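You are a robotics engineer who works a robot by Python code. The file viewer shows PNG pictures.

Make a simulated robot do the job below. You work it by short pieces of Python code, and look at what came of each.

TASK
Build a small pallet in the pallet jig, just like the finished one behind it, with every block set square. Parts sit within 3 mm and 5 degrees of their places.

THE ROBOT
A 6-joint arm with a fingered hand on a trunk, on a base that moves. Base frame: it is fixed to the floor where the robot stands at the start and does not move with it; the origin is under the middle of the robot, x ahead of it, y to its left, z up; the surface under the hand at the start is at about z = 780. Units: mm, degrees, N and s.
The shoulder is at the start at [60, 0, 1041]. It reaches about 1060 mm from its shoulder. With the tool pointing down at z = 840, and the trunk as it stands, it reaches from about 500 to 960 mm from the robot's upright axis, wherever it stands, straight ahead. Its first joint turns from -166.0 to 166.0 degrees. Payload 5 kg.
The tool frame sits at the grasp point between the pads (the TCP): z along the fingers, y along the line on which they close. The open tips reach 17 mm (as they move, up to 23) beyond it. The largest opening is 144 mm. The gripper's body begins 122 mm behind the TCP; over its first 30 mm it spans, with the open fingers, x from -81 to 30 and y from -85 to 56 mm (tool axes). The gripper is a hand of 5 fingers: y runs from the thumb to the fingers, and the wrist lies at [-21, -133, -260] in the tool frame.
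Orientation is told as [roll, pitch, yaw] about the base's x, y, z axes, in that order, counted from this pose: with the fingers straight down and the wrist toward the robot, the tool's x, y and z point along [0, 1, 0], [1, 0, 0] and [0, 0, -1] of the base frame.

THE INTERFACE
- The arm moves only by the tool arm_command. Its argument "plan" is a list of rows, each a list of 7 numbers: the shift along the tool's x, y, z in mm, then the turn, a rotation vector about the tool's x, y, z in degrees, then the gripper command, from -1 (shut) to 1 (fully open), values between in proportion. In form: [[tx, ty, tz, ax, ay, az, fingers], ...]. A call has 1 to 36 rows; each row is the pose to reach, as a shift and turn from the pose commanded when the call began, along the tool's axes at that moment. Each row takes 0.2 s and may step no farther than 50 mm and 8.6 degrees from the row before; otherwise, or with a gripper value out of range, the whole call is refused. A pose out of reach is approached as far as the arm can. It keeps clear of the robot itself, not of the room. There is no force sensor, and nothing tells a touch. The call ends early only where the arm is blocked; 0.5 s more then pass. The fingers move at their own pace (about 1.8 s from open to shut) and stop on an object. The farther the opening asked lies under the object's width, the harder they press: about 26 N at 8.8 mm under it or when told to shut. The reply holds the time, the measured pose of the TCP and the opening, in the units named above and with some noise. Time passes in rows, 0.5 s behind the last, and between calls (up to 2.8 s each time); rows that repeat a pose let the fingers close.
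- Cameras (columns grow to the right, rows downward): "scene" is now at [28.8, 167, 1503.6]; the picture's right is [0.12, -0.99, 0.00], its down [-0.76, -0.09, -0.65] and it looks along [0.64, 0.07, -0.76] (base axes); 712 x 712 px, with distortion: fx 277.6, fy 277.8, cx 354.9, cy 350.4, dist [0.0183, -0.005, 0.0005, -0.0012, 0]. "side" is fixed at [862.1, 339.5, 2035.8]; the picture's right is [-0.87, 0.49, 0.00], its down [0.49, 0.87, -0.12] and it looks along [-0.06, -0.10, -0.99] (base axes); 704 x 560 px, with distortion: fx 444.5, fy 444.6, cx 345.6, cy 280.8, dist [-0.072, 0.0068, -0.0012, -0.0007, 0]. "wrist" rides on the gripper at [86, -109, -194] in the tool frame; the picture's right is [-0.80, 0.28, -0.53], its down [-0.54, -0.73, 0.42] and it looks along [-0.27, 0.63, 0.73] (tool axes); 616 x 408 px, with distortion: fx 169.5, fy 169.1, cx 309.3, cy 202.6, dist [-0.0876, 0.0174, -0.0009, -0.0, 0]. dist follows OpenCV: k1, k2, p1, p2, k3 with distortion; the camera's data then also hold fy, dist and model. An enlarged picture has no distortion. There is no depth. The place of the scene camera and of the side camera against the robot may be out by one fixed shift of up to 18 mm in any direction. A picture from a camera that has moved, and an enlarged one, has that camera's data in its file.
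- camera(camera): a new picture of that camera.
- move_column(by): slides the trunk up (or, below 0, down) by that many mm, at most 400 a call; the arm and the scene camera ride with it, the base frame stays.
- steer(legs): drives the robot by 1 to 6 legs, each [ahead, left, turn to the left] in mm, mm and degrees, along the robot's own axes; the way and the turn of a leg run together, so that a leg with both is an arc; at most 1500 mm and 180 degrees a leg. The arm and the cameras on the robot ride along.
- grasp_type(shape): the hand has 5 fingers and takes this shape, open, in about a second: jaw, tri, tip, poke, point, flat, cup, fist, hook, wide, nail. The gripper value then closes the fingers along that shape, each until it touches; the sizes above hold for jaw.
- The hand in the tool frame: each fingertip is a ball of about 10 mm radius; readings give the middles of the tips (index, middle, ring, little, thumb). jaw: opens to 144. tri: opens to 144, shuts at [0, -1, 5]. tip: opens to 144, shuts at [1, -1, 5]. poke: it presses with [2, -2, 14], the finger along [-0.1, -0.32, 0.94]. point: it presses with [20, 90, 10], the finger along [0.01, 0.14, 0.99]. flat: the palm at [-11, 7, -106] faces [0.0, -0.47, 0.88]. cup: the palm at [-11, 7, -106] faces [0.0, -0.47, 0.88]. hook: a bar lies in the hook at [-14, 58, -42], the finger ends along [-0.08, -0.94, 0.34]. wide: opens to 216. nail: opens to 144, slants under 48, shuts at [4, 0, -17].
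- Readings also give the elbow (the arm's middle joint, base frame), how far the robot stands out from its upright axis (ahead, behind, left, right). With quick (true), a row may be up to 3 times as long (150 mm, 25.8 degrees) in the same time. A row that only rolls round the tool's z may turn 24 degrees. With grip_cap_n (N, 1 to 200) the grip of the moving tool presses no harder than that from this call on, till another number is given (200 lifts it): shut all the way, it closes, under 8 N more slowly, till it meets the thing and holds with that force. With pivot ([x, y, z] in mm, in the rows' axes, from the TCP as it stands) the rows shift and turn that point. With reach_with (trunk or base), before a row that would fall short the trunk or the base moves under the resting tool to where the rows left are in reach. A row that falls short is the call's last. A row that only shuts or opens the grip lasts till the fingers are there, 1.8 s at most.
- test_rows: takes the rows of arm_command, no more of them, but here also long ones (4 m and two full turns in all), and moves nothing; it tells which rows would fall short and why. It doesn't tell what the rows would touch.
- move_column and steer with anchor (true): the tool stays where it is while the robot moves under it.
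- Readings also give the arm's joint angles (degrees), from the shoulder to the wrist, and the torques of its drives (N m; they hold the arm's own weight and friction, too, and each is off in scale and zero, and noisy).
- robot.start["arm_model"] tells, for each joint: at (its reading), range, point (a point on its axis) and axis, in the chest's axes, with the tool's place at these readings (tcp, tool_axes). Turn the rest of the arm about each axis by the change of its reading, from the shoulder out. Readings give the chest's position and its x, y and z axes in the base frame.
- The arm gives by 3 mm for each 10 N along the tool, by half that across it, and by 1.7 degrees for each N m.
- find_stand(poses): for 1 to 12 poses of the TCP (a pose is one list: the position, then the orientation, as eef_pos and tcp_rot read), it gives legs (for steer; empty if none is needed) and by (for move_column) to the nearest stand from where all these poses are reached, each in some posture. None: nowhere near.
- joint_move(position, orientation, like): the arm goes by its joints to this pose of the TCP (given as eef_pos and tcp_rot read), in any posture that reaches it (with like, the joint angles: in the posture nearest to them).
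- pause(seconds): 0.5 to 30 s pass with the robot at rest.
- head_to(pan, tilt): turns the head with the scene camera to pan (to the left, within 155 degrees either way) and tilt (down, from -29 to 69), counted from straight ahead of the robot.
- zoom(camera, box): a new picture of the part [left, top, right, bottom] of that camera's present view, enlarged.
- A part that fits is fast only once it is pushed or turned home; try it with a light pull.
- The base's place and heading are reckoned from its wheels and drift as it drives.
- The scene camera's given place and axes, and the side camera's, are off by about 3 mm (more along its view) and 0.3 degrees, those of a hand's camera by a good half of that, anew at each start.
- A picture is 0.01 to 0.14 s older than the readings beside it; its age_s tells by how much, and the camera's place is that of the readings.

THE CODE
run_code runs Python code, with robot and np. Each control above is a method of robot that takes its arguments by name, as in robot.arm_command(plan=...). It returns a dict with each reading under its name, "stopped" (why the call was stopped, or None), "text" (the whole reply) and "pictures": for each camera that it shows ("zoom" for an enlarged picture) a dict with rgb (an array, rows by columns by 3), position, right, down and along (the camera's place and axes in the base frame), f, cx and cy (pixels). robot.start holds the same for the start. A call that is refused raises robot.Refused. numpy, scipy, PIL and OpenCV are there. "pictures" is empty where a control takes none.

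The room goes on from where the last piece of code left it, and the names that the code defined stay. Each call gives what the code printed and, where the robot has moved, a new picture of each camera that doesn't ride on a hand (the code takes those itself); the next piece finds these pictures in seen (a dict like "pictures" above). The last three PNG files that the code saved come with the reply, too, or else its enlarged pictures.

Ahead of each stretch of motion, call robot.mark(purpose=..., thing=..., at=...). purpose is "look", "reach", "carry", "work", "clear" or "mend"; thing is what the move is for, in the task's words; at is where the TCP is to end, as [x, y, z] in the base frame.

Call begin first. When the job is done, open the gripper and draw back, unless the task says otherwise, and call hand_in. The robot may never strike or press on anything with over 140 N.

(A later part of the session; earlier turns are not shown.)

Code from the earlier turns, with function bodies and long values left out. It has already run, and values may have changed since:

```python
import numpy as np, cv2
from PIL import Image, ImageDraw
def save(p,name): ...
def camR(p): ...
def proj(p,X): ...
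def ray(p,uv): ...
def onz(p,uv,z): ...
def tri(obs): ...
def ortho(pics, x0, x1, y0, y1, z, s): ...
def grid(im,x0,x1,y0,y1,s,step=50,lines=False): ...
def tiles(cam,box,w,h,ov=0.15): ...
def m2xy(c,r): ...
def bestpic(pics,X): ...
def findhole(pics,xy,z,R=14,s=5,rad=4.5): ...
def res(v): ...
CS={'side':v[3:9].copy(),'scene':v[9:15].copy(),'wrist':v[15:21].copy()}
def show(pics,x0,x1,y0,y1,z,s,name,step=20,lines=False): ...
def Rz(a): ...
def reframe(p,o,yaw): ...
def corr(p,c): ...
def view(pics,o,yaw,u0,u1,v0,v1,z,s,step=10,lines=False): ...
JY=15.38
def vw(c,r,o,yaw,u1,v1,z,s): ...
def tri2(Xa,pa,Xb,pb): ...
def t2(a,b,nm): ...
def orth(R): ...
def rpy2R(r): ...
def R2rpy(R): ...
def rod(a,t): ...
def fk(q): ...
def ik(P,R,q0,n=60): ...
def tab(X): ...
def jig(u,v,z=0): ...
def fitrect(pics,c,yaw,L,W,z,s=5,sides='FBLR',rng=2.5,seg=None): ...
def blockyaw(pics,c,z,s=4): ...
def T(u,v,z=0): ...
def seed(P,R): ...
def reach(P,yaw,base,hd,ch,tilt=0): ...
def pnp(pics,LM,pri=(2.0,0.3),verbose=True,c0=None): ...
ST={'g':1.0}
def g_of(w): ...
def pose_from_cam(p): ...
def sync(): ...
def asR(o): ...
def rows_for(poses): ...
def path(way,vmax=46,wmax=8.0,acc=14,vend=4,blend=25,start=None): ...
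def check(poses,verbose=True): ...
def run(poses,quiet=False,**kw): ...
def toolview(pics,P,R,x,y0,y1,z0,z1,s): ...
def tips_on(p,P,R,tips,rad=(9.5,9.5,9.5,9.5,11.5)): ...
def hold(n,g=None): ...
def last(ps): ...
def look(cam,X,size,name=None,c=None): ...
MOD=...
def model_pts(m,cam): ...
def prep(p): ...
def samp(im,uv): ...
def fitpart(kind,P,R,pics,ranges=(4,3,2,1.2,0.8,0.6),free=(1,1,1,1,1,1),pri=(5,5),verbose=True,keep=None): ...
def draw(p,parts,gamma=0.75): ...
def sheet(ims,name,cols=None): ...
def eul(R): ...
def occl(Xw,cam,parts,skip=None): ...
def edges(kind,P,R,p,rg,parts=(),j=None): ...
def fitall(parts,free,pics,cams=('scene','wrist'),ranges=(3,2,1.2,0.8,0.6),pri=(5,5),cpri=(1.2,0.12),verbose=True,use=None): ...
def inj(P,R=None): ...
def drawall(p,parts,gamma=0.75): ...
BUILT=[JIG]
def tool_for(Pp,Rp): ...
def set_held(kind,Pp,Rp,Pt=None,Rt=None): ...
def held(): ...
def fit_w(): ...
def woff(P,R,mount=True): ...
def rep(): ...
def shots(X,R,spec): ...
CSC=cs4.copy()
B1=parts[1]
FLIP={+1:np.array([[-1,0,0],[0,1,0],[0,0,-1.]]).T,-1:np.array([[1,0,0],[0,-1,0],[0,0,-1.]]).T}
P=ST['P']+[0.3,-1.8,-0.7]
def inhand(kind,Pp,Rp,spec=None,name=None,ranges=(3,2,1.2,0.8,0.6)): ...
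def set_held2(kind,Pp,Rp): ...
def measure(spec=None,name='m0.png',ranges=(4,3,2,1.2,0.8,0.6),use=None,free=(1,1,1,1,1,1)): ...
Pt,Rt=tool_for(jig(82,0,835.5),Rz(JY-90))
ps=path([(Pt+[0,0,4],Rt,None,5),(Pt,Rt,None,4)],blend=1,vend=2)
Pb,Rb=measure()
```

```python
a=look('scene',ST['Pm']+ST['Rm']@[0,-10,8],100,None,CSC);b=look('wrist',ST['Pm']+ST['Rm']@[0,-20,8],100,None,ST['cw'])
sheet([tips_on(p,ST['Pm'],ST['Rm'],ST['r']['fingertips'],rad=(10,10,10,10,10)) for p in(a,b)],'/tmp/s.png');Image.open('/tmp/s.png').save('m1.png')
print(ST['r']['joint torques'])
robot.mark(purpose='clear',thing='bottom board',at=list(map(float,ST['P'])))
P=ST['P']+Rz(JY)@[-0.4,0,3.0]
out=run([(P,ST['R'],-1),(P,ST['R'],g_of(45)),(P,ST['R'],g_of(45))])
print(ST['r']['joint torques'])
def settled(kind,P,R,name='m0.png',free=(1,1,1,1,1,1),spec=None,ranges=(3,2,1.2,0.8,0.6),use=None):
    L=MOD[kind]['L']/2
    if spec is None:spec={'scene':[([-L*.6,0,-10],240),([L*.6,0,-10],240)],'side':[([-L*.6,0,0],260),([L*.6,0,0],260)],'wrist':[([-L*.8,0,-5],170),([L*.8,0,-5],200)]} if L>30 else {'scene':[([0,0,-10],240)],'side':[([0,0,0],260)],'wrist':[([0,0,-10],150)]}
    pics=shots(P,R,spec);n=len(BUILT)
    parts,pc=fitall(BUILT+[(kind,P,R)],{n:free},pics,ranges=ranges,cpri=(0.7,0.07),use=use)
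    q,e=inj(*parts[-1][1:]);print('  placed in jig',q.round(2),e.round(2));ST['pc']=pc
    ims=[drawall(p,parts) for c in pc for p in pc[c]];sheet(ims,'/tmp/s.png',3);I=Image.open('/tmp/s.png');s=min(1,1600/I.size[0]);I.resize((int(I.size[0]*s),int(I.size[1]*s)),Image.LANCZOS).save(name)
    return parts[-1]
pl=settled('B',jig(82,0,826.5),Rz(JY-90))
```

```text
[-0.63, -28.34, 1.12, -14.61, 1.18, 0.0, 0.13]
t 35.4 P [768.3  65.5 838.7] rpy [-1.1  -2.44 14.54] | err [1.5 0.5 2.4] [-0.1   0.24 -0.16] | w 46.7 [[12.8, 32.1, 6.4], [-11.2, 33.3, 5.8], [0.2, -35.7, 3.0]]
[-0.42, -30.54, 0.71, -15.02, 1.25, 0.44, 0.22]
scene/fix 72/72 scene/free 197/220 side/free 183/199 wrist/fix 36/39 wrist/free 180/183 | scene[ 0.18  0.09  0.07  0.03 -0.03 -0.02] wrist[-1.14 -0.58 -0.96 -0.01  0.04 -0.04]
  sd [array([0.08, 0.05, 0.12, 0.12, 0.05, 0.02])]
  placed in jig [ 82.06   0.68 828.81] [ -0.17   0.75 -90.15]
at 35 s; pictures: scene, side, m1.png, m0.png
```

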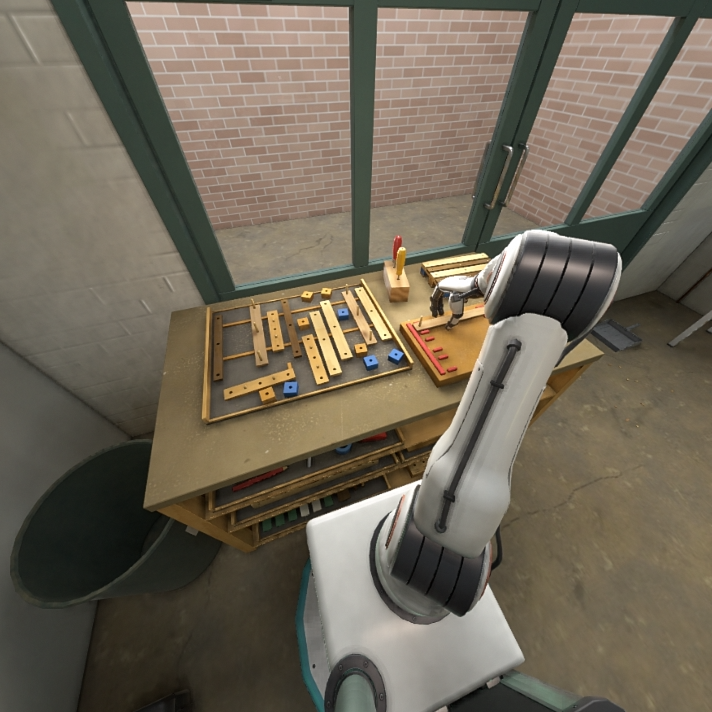

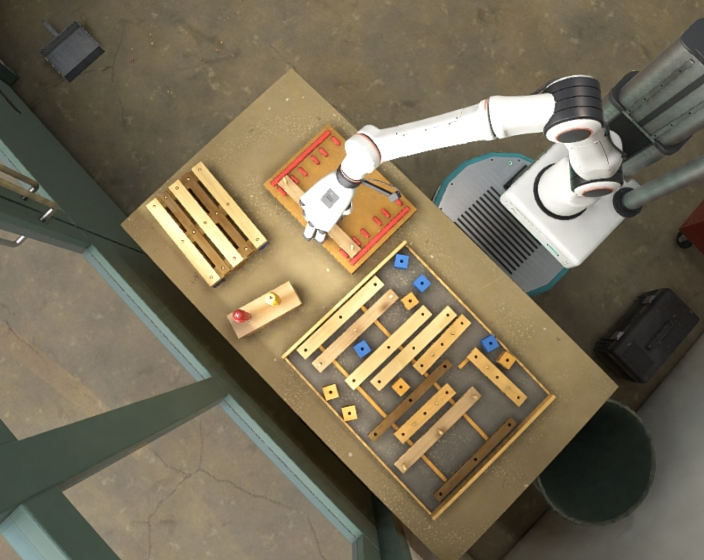

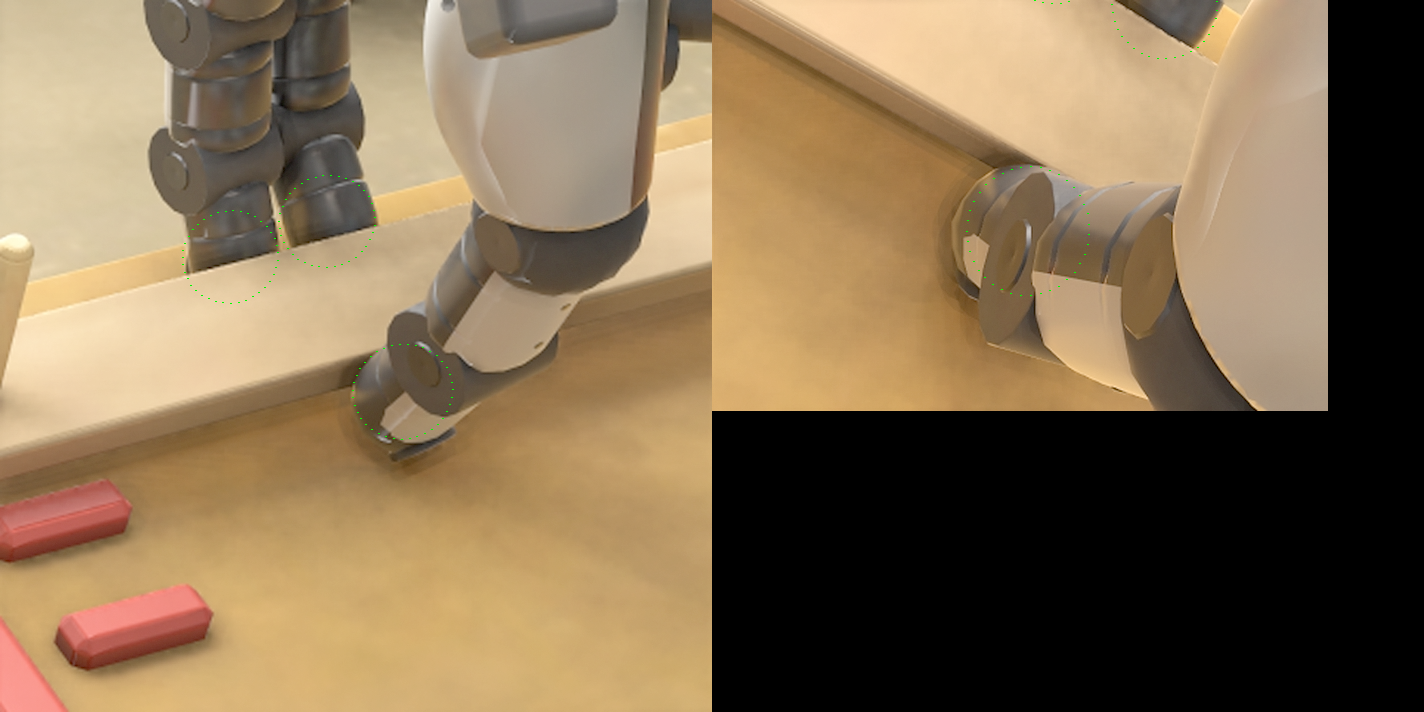

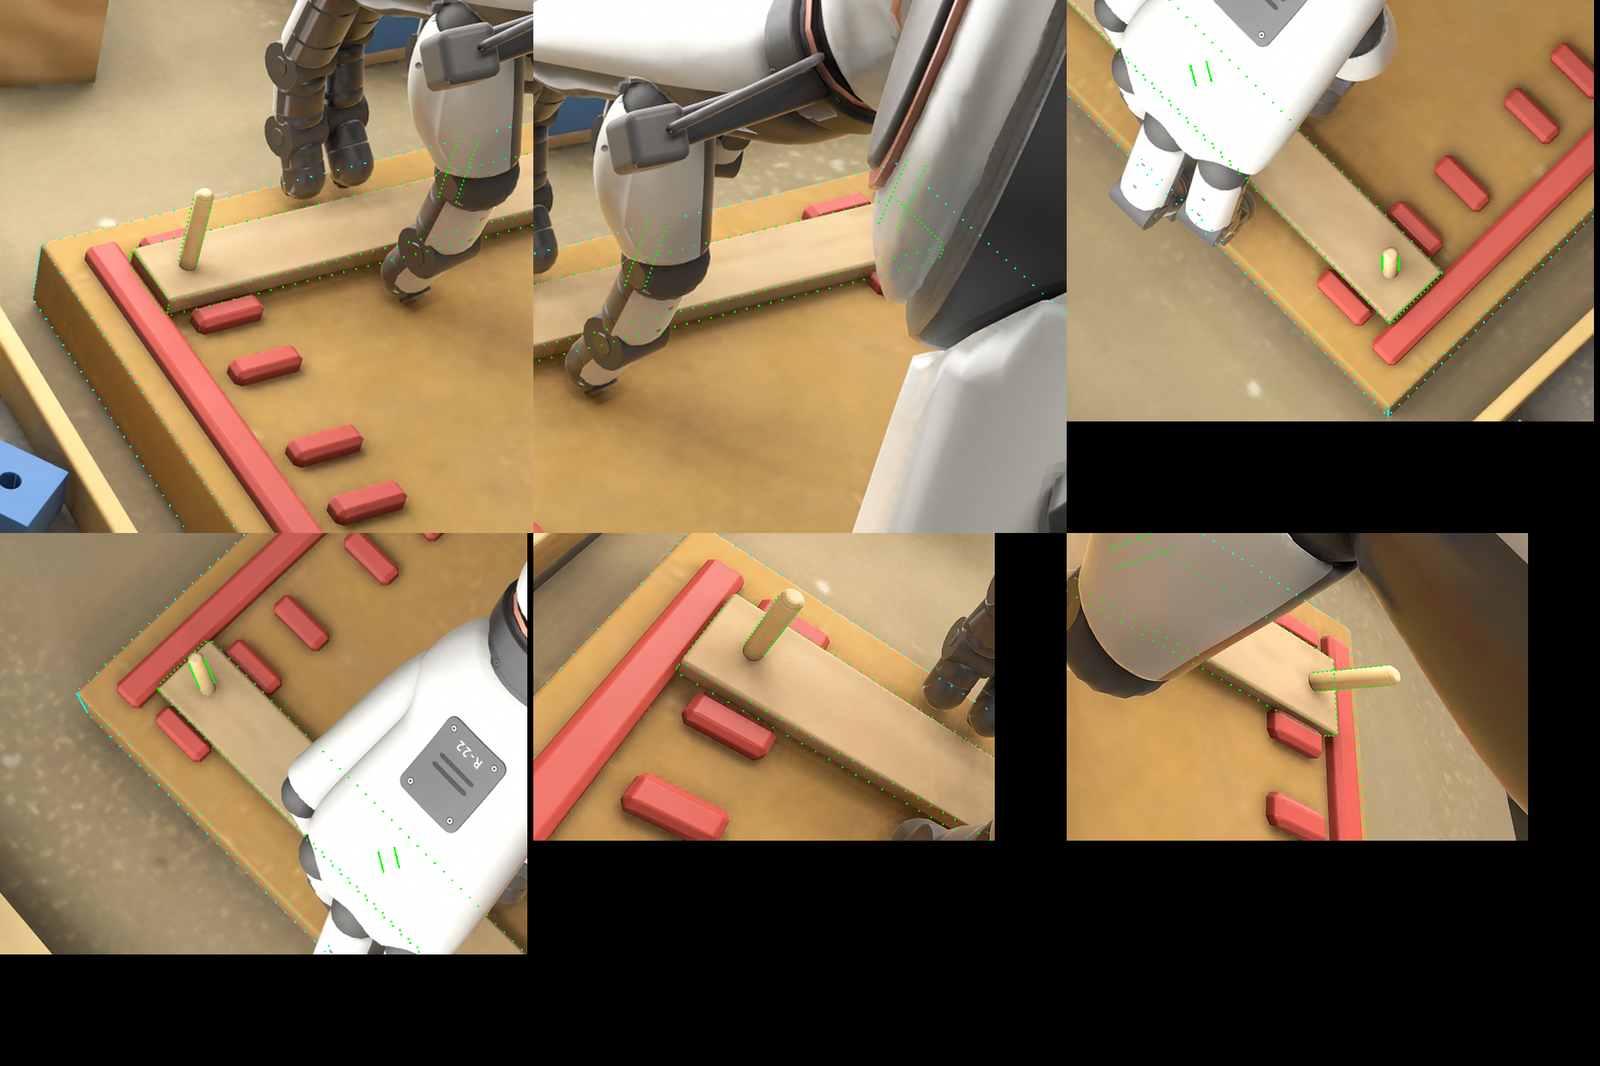

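```python
robot.mark(purpose='work',thing='bottom board (press home)',at=list(map(float,jig(82,50,842))))
ps=path([(jig(82,46,856),JY,g_of(45)),(jig(82,54,856),JY,g_of(6),5)],blend=3)
ps+=[ps[-1]]
ps+=path([(jig(82,54,846),None,None,6),(jig(82,52,841.5),None,None,2)],start=ps[-1],blend=1,vend=1.5)
check(ps);out=run(ps);print(out['joint torques'])
pl=settled('B',jig(82,0,827),Rz(JY-90))
```

```text
rows 10 min sv 82 max dq 4.2 err 0.0 q [ 43.  30.  91.  31.  45. -85.]
t 37.9 P [764.8  73.4 844.5] rpy [-0.15  0.   15.06] | err [0.4 0.4 3. ] [-0.14 -0.04 -0.32] | w 5.3 [[11.5, 12.8, 5.3], [-11.7, 13.2, 5.4], [0.0, -13.8, 4.5]]
[0.29, -29.32, 1.18, -14.61, 1.13, -0.3, 0.01]
scene/fix 64/66 scene/free 205/248 side/free 190/206 wrist/fix 43/53 wrist/free 194/197 | scene[ 0.32  0.    0.12  0.04 -0.03 -0.02] wrist[-0.44  0.31 -0.87  0.07 -0.   -0.  ]
  sd [array([0.07, 0.06, 0.13, 0.13, 0.06, 0.02])]
  placed in jig [ 81.82   0.45 827.56] [ -0.12   0.49 -90.05]
at 38 s; pictures: scene, side, m0.png
```

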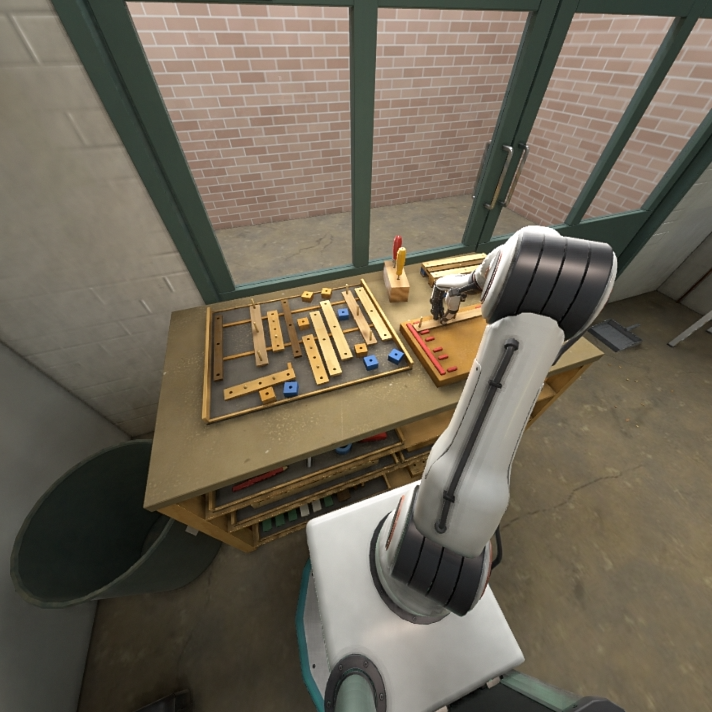

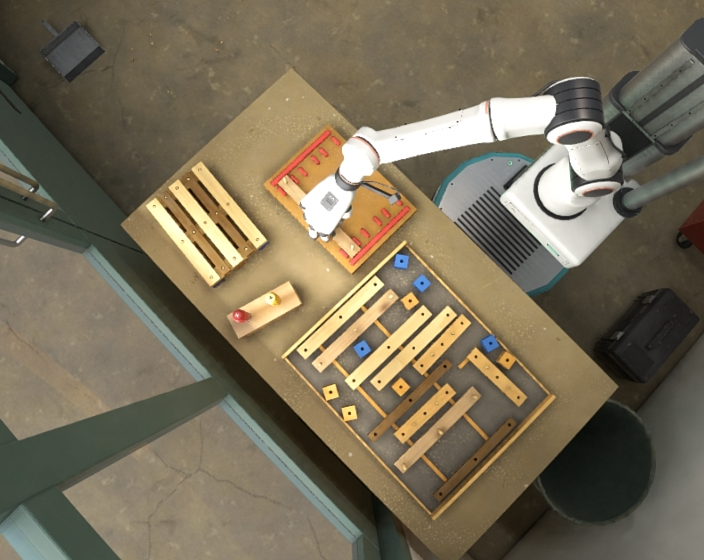

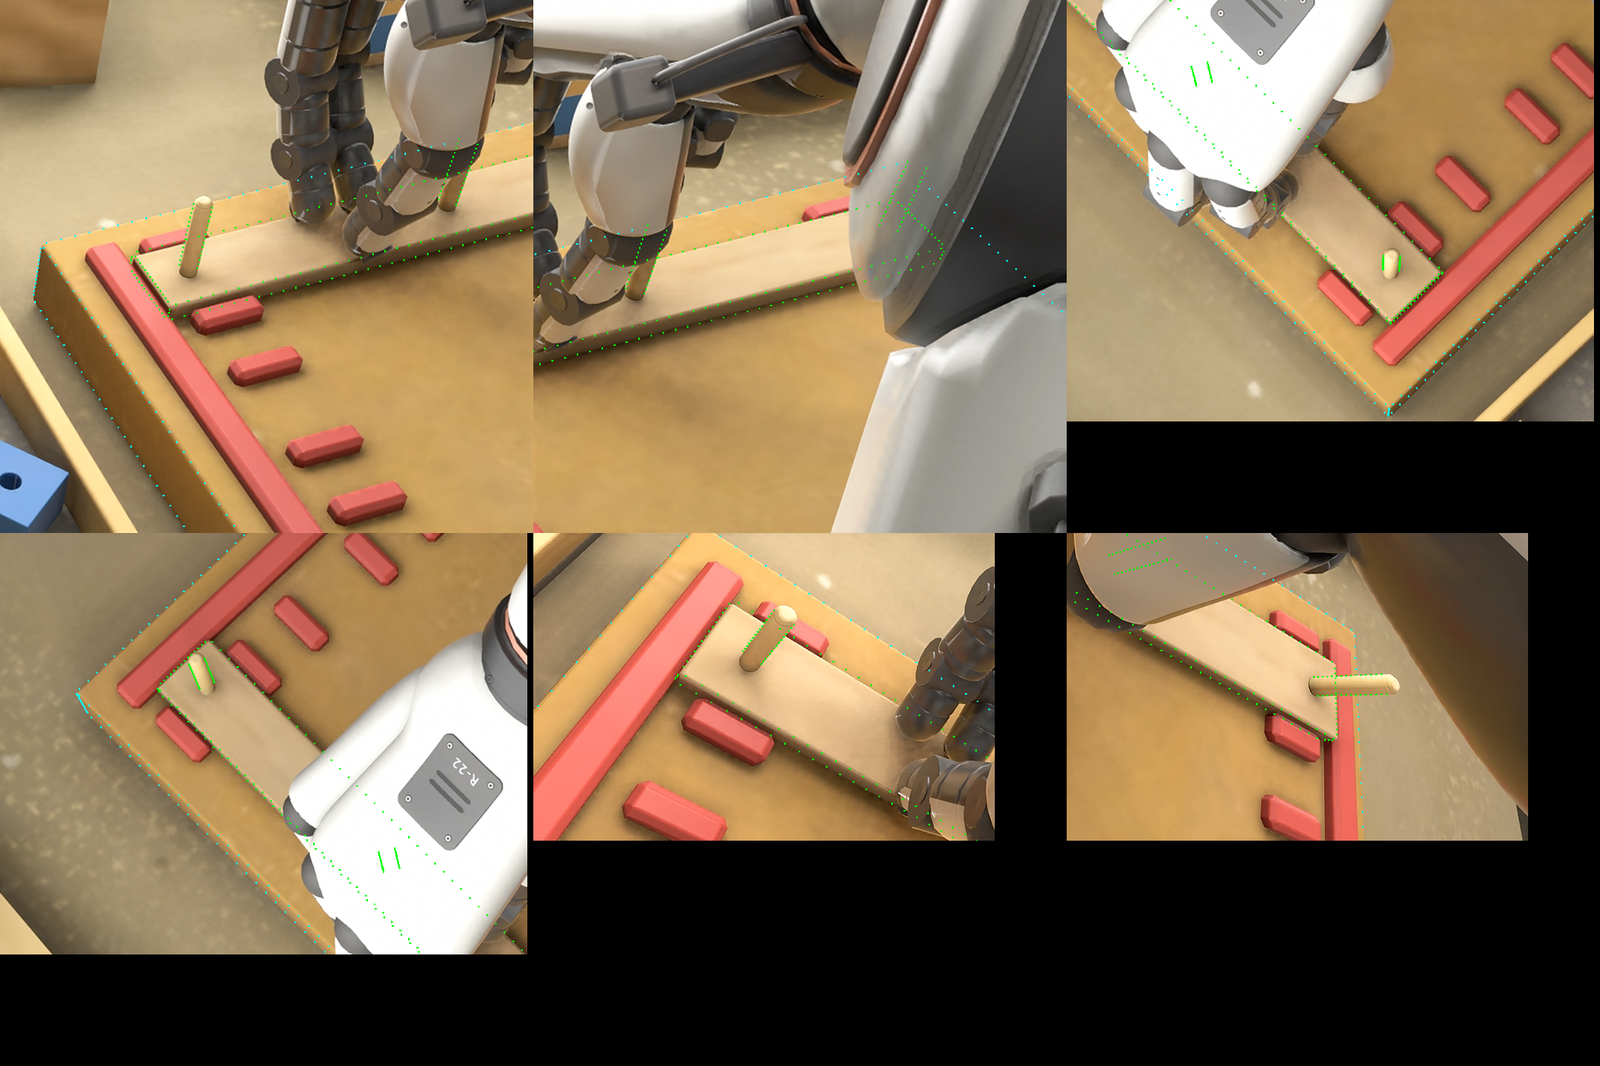

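```python
ps=path([(jig(82,51,838.3),None,None,2)],blend=0,vend=1.5)
out=run(ps);print(out['joint torques'])
pl=settled('B',jig(82,0,827),Rz(JY-90))
```

```text
t 38.8 P [765.7  72.8 843.8] rpy [ 0.01 -0.23 14.96] | err [1.  0.7 5.5] [ 0.07 -0.22 -0.42] | w 5.2 [[11.5, 12.8, 5.3], [-11.7, 13.2, 5.4], [0.0, -13.8, 4.5]]
[0.67, -25.65, 0.88, -12.84, 0.54, -0.59, -0.04]
scene/fix 67/67 scene/free 218/257 side/free 179/196 wrist/fix 44/54 wrist/free 191/195 | scene[ 0.17  0.09  0.12  0.04 -0.03 -0.02] wrist[-0.43 -0.12 -0.62  0.   -0.01  0.02]
  sd [array([0.07, 0.06, 0.13, 0.13, 0.06, 0.02])]
  placed in jig [ 81.88   0.23 827.71] [ -0.16   0.57 -90.06]
at 39 s; pictures: scene, side, m0.png
```

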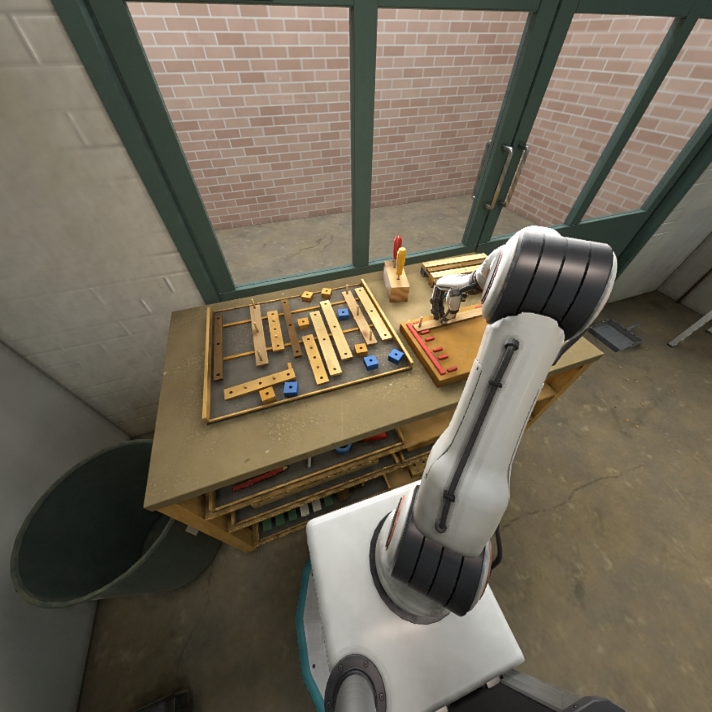

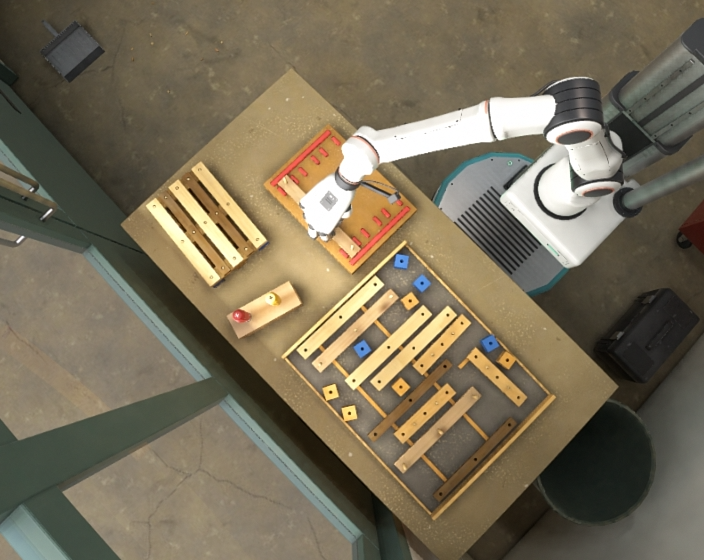

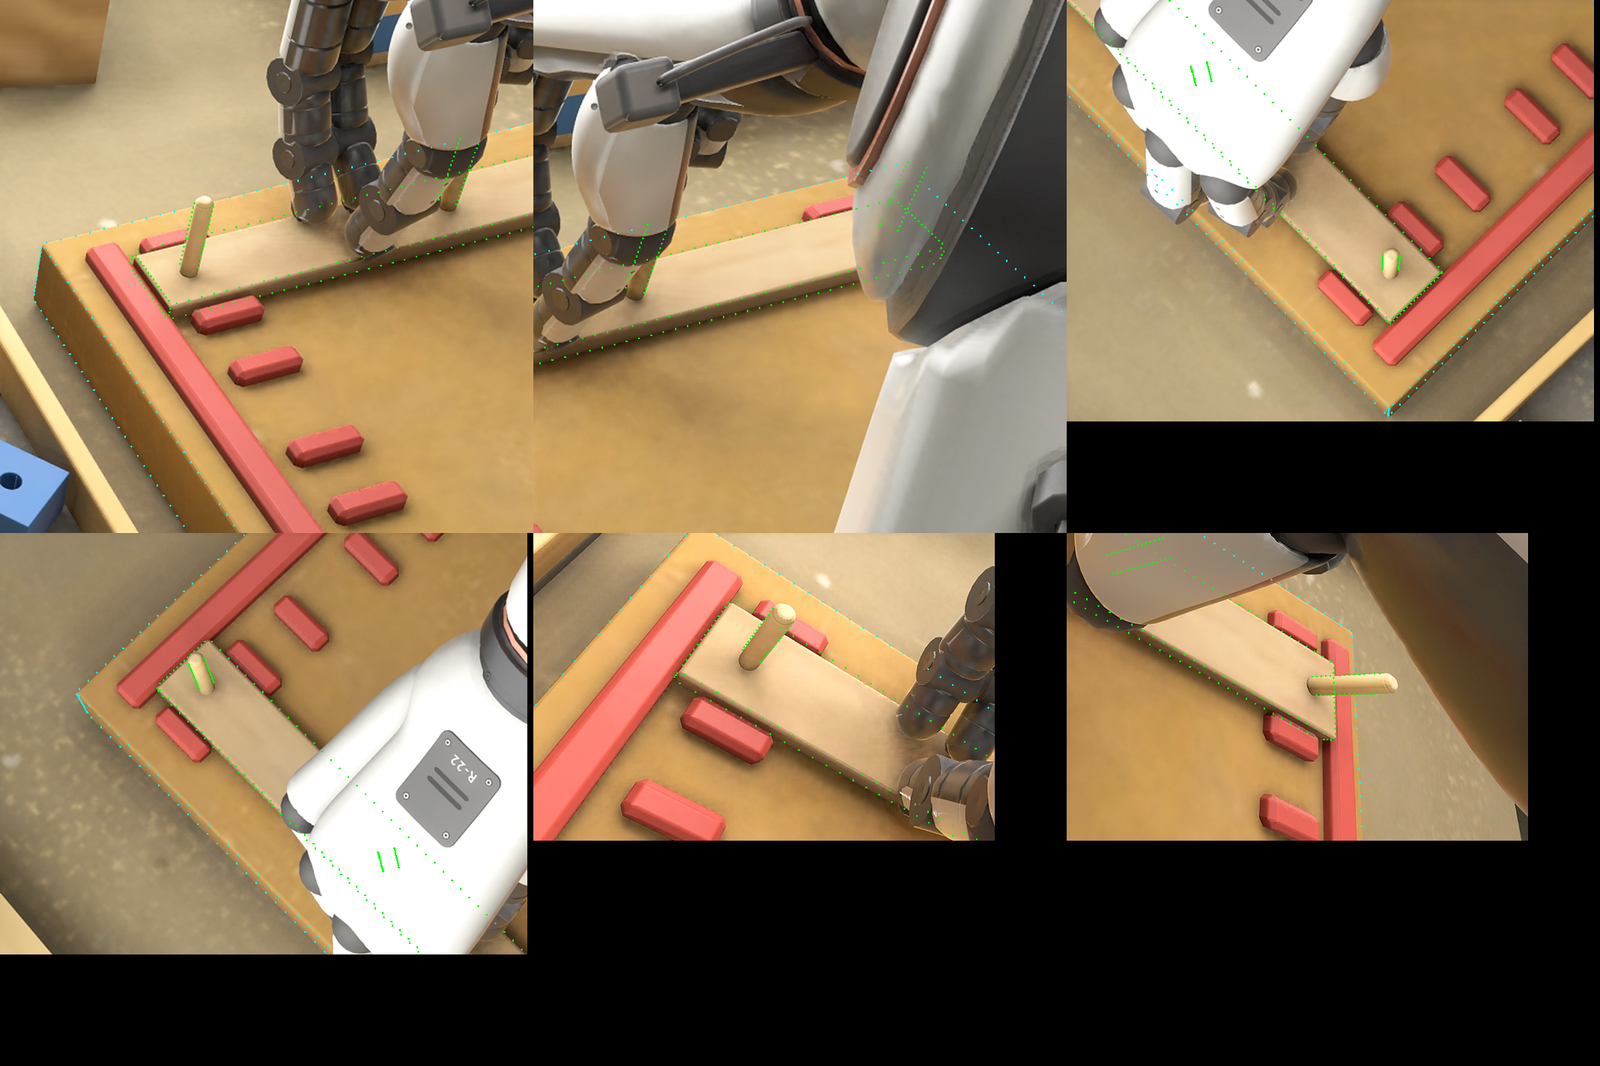

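```python
Cc=ST['C'];cwn=ST['cw']+Cc['wrist'];csn=CSC+Cc['scene']
a=look('scene',jig(75,135,825),90,None,csn);b=look('wrist',jig(75,135,825),90,None,cwn);c=look('wrist',jig(75,-135,830),100,None,cwn)
d=look('side',jig(82,135,825),90,None,CS['side']);e=look('side',jig(82,-135,825),90,None,CS['side'])
ref=[('B',jig(82,0,826.5),Rz(JY-90))]
sheet([drawall(p,ref) for p in(a,b,c,d,e)],'/tmp/s.png',3);Image.open('/tmp/s.png').save('m0.png')
```

```text
at 39 s; pictures: none, as the robot has not moved
```

View /workdir/runs/start0/m0.png

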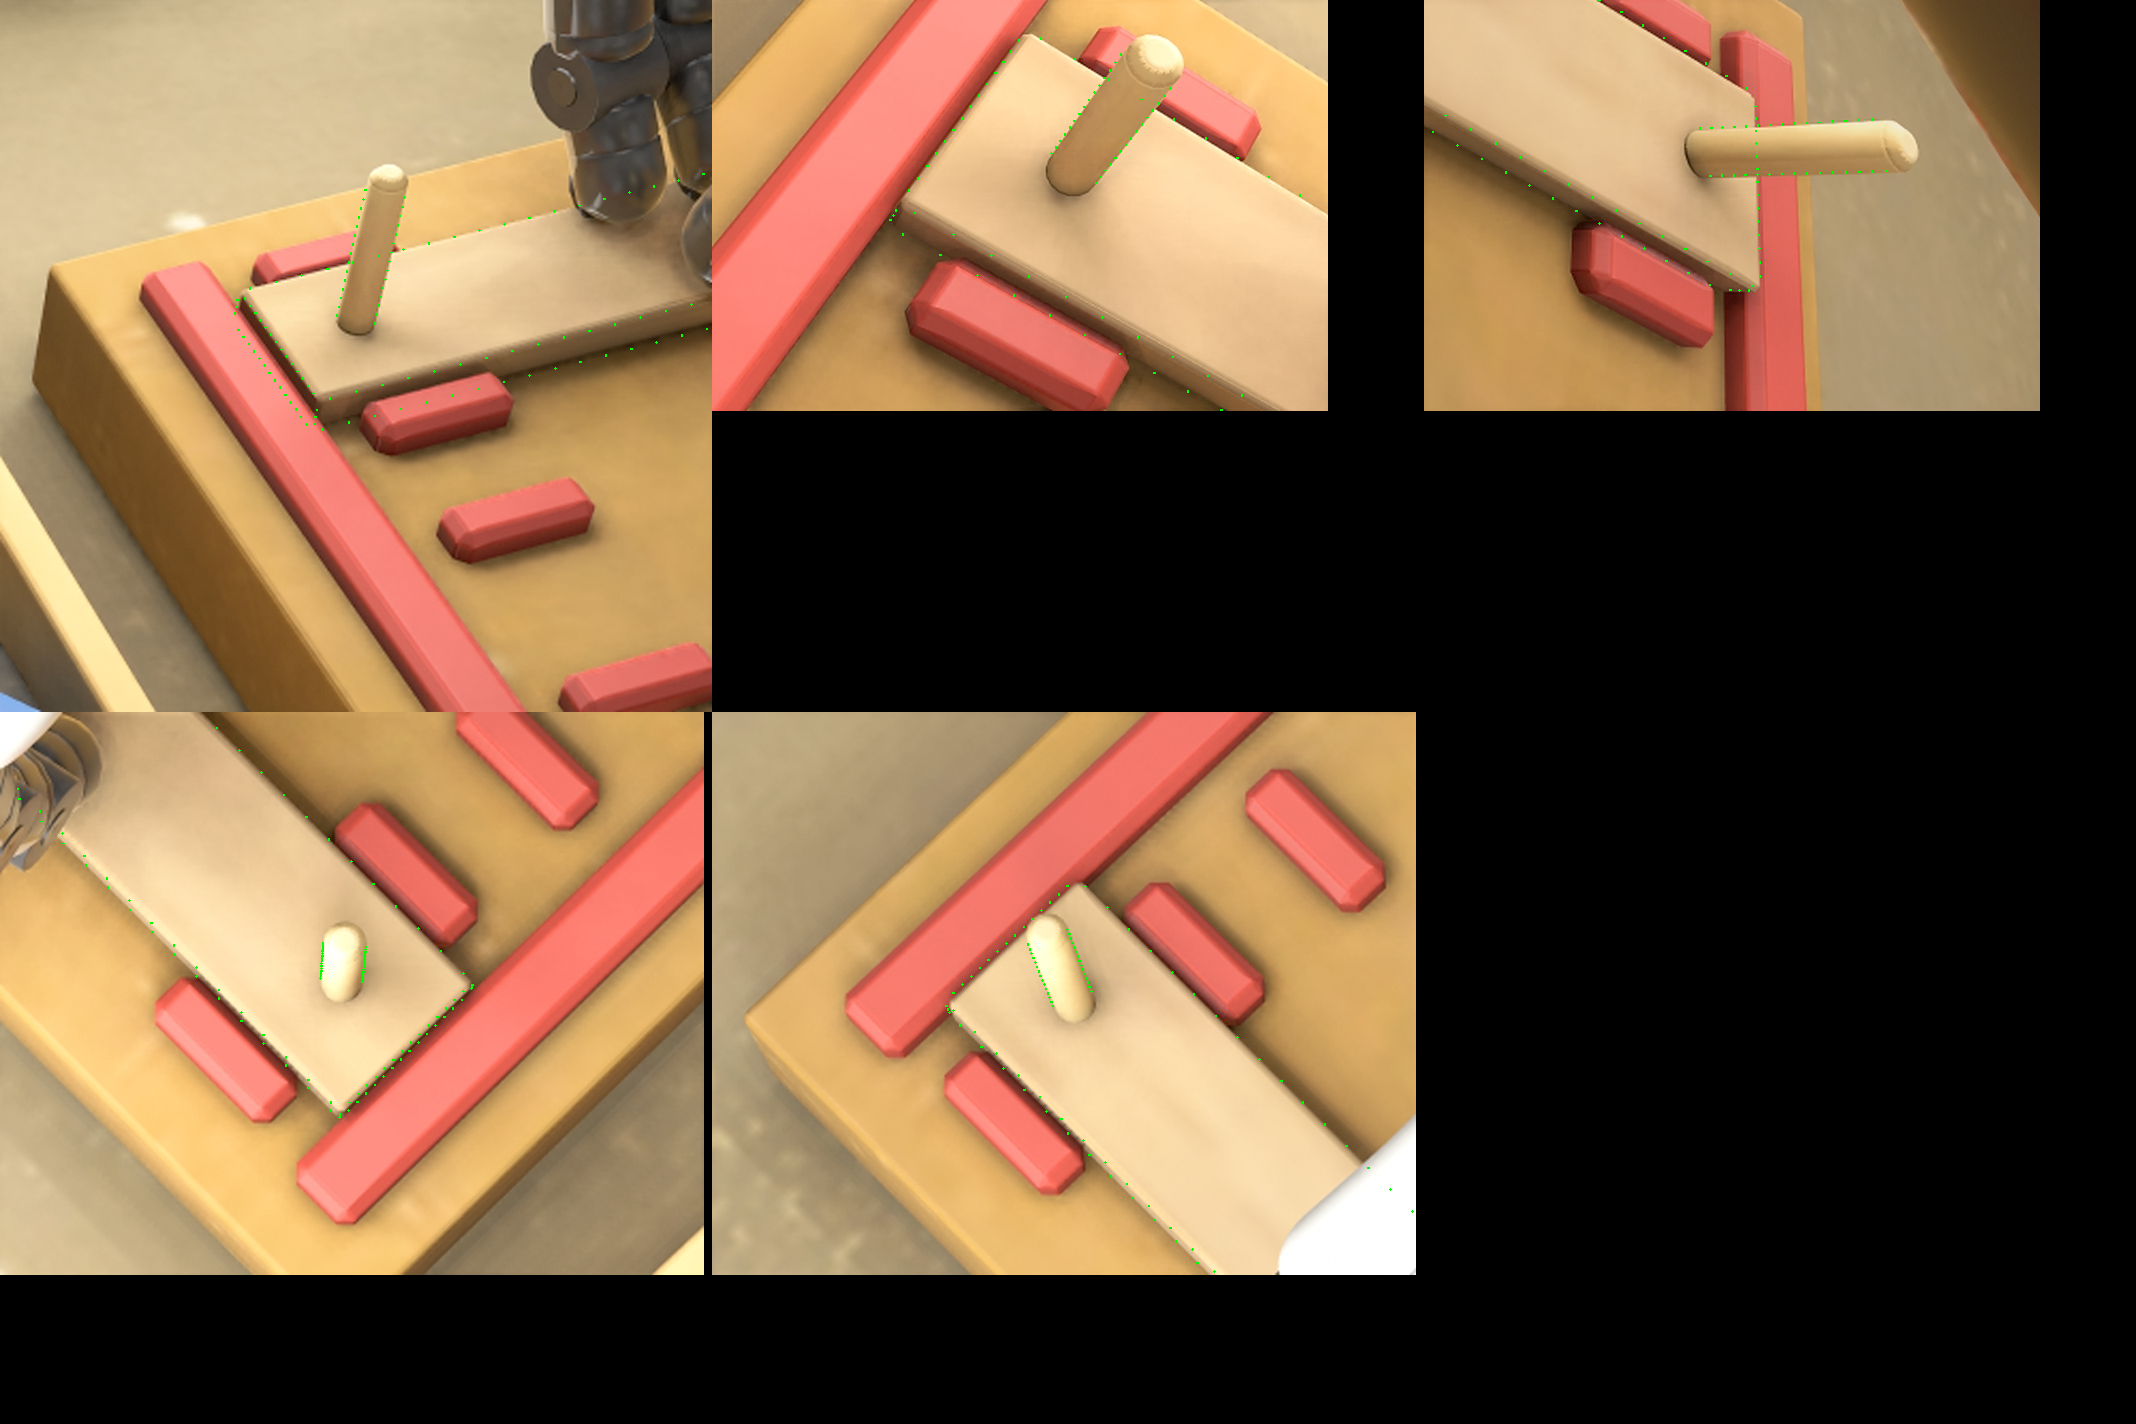

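```python
X,er=tri([(a,(387,175)),(d,(344,228))]);print('left scene+side',inj(X).round(2),np.round(er,2))
X,er=tri([(b,(445,57)),(d,(344,228))]);print('left wrist+side',inj(X).round(2),np.round(er,2))
X,er=tri([(c,(485,149)),(e,(335,217))]);print('right wrist+side',inj(X).round(2),np.round(er,2))
X,er=tri([(a,(356,324)),(d,(342,269))]);print('left base scene+side',inj(X).round(2),np.round(er,2))
X,er=tri([(b,(358,172)),(d,(342,269))]);print('left base wrist+side',inj(X).round(2),np.round(er,2))
# stop tops
X,er=tri([(a,(437,390)),(d,(406,161))]);print('stop',inj(X).round(2),np.round(er,2))
z1=robot.zoom(camera='wrist',box=[300,270,360,310])['pictures']['zoom']
z2=look('wrist',jig(64,142,823),40,None,cwn);z3=look('wrist',jig(82,132,865),30,None,cwn);z4=look('wrist',jig(82,-132,865),40,None,cwn)
sheet([Image.fromarray(z['rgb']) for z in(z2,z3,z4)],'/tmp/s.png',3);Image.open('/tmp/s.png').save('m1.png')
```

```text
left scene+side [ 82.24 132.07 868.45] [0.24 0.24]
left wrist+side [ 82.05 131.89 868.04] [0.08 0.08]
right wrist+side [  81.44 -131.65  868.78] [0.41 0.41]
left base scene+side [ 81.84 131.95 827.29] [0.11 0.11]
left base wrist+side [ 81.86 132.09 827.09] [0.07 0.07]
stop [ 58.26 125.66 827.31] [0.05 0.05]
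at 39 s; pictures: s.png, m1.png
```

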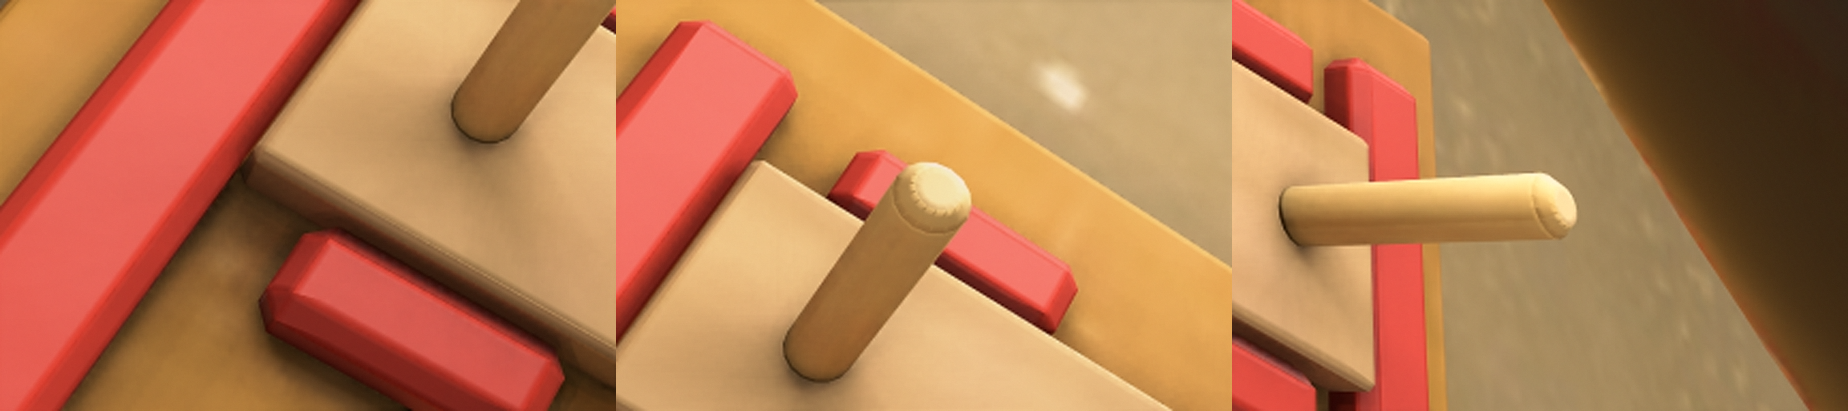

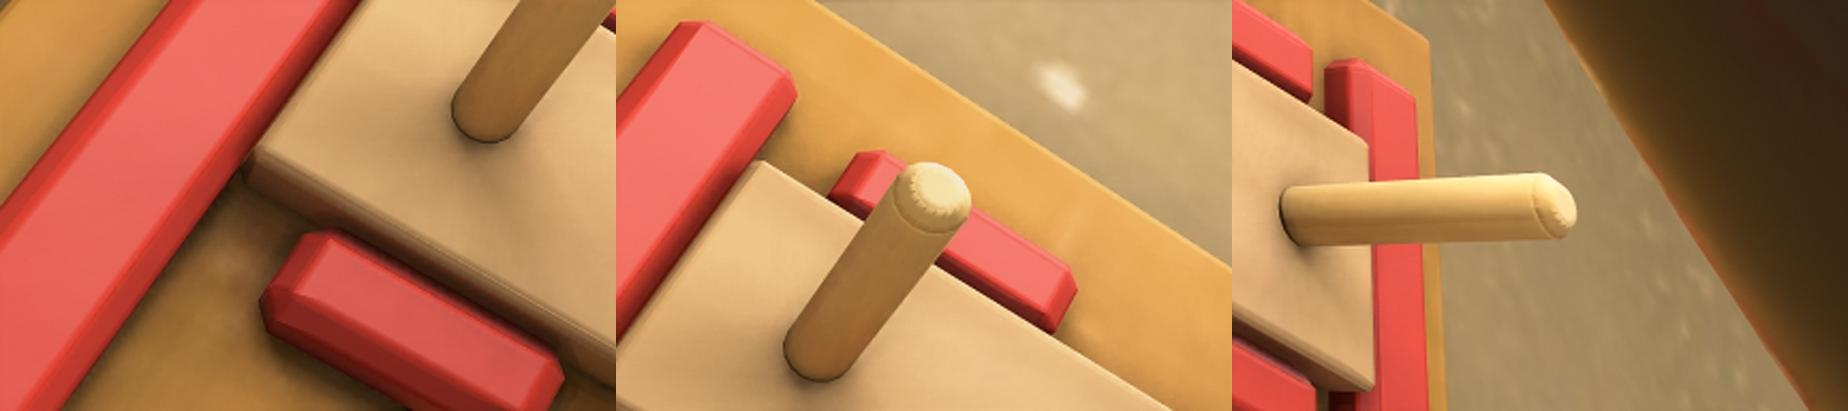

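```python
lib10=r'''
_model_pts0=model_pts
def model_pts(m,cam):
    c=m.get('ch',0)
    if not c:return _model_pts0(m,cam)
    L,W,H=m['L']/2,m['W']/2,m['H'];out=[];cen=np.array([0,0,-H/2]);hs=np.array([L,W,H/2])
    for a in range(3):
        b,d=[i for i in range(3) if i!=a]
        if a==2:continue
        ring=[(hs[b],hs[d]-c),(hs[b]-c,hs[d]),(c-hs[b],hs[d]),(-hs[b],hs[d]-c),(-hs[b],c-hs[d]),(c-hs[b],-hs[d]),(hs[b]-c,-hs[d]),(hs[b],c-hs[d])]
        q=np.array([cam[b]-cen[b],cam[d]-cen[d]]);ring=np.array(ring)
        e=np.roll(ring,-1,0)-ring;nr=np.stack([e[:,1],-e[:,0]],1);vis=((q-ring)*nr).sum(1)>0
        for i in range(8):
            if vis[i]==vis[i-1]:continue
            if a==1 and ring[i,0]*q[0]<0 and abs(q[0])>hs[0] and ring[i,1]<0:continue
            if a==1 and abs(q[0])<hs[0] and ring[i,1]<0:continue
            n=int(np.clip(2*hs[a]/(6 if hs[a]>50 else 2.5),2,50))
            for t in np.linspace(-hs[a]+3,hs[a]-3,n):
                X=cen.copy();X[a]+=t;X[b]+=ring[i,0];X[d]+=ring[i,1];I=X.copy();I[b]-=2*np.sign(ring[i,0]);I[d]-=1.5*np.sign(ring[i,1])
                out.append((X,np.eye(3)[a],I,1.6 if ring[i,1]>0 else 0.8))
    for h in m['pins']:
        v=cam-np.array([h,0,0]);s=np.array([-v[1],v[0],0]);s/=np.linalg.norm(s);f=np.array([v[0],v[1],0]);f/=np.linalg.norm(f);el=np.degrees(np.arctan2(v[2],np.hypot(v[0],v[1])))
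        o=np.array([h,0,0.])
        if el<86:
          for z in np.arange(3,m['ph']-3,2.5):
            for sg in(-1,1):out.append((o+[0,0,z]+4*sg*s,np.array([0,0,1.]),o+[0,0,z]+2*sg*s,1.0))
        for t in np.radians(np.linspace(-60,60,9)):
            d=f*np.cos(t)+s*np.sin(t);tn=s*np.cos(t)-f*np.sin(t)
            out.append((o+[0,0,0.51]+4*d-np.array([0,0,0.0]),tn,o+[0,0,3]+3*d,0.6))
    return [np.array(a) for a in zip(*out)]
'''
open('lib10.py','w').write(lib10);exec(lib10)
MOD['B'].update(L=300,W=36,ch=1.0)
pl=settled('B',jig(82,0,826.8),Rz(JY-90),name='/tmp/x.png',ranges=(1.2,0.8,0.6))
ZB=826.7
BUILT.append(('B',jig(81.9,0.1,ZB),Rz(JY-90.05)))
robot.mark(purpose='clear',thing='bottom board',at=list(map(float,jig(82,55,905))))
def lead(ps,n,**mk):
    """run the rows; nothing else"""
    return run(ps,**mk)
tg=T(915,488.8,816.5)
robot.mark(purpose='reach',thing='second bottom board',at=list(map(float,T(915,494.5,806))))
ps=path([(jig(82,52,905),None,g_of(12)),(T(830,300,925),70,g_of(46)),(tg+[-8,-4,85],104.1,None),(tg+[0,0,30],None,None),(tg,None,None,15)],blend=22)
check(ps);out=run(ps)
def peek(X=None,size=170,name='m0.png',extra=()):
    X=ST['P'] if X is None else X
    a=look('scene',X,size,None,CSC);b=look('wrist',X,size,None,ST['cw'])
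    sheet([Image.fromarray((255*(np.asarray(p['rgb'])/255.)**0.75).astype(np.uint8)) for p in(a,b,*extra)],'/tmp/s.png');Image.open('/tmp/s.png').save(name)
peek();print(tab(ST['Pm']))
pl=None
pics=shots(jig(82,0,827),Rz(JY-90),{'scene':[([-90,0,0],240),([90,0,0],240)],'side':[([-90,0,0],260),([90,0,0],260)]})
parts,pc=fitall(BUILT,{1:(1,1,1,1,1,1)},pics,ranges=(1.5,1.2,0.8,0.6),cpri=(0.7,0.07));print(inj(*parts[1][1:]))
```

```text
scene/fix 65/67 scene/free 164/206 side/free 130/158 wrist/fix 43/52 wrist/free 161/176 | scene[-0.05  0.26  0.19  0.05 -0.03 -0.05] wrist[-0.32 -0.13 -0.55  0.    0.    0.02]
  sd [array([0.06, 0.05, 0.1 , 0.11, 0.04, 0.02])]
  placed in jig [ 81.96   0.02 827.11] [  0.07   0.1  -90.04]
rows 21 min sv 42 max dq 14.8 err 0.0 q [  -8.   63.   38.   11.   91. -118.]
t 44.1 P [766.4 698.8 816.2] rpy [  0.19  -0.   103.73] | err [-1.9  1.8 -0.3] [-0.04  0.18 -0.37] | w 43.5 [[12.1, 33.0, 6.0], [-12.2, 32.7, 5.7], [-0.2, -35.0, 3.9]]
[913.5724454  491.01721358]
scene/fix 95/98 scene/free 228/288 side/free 197/264 | scene[ 0.27 -0.04  0.13  0.06 -0.03 -0.03]
  sd [array([0.06, 0.04, 0.1 , 0.11, 0.04, 0.02])]
(array([ 82.08162183,   0.31948815, 827.38657206]), array([  0.03032034,   0.12827757, -90.04093505]))
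at 44 s; pictures: scene, side, x.png, s.png, m0.png
```

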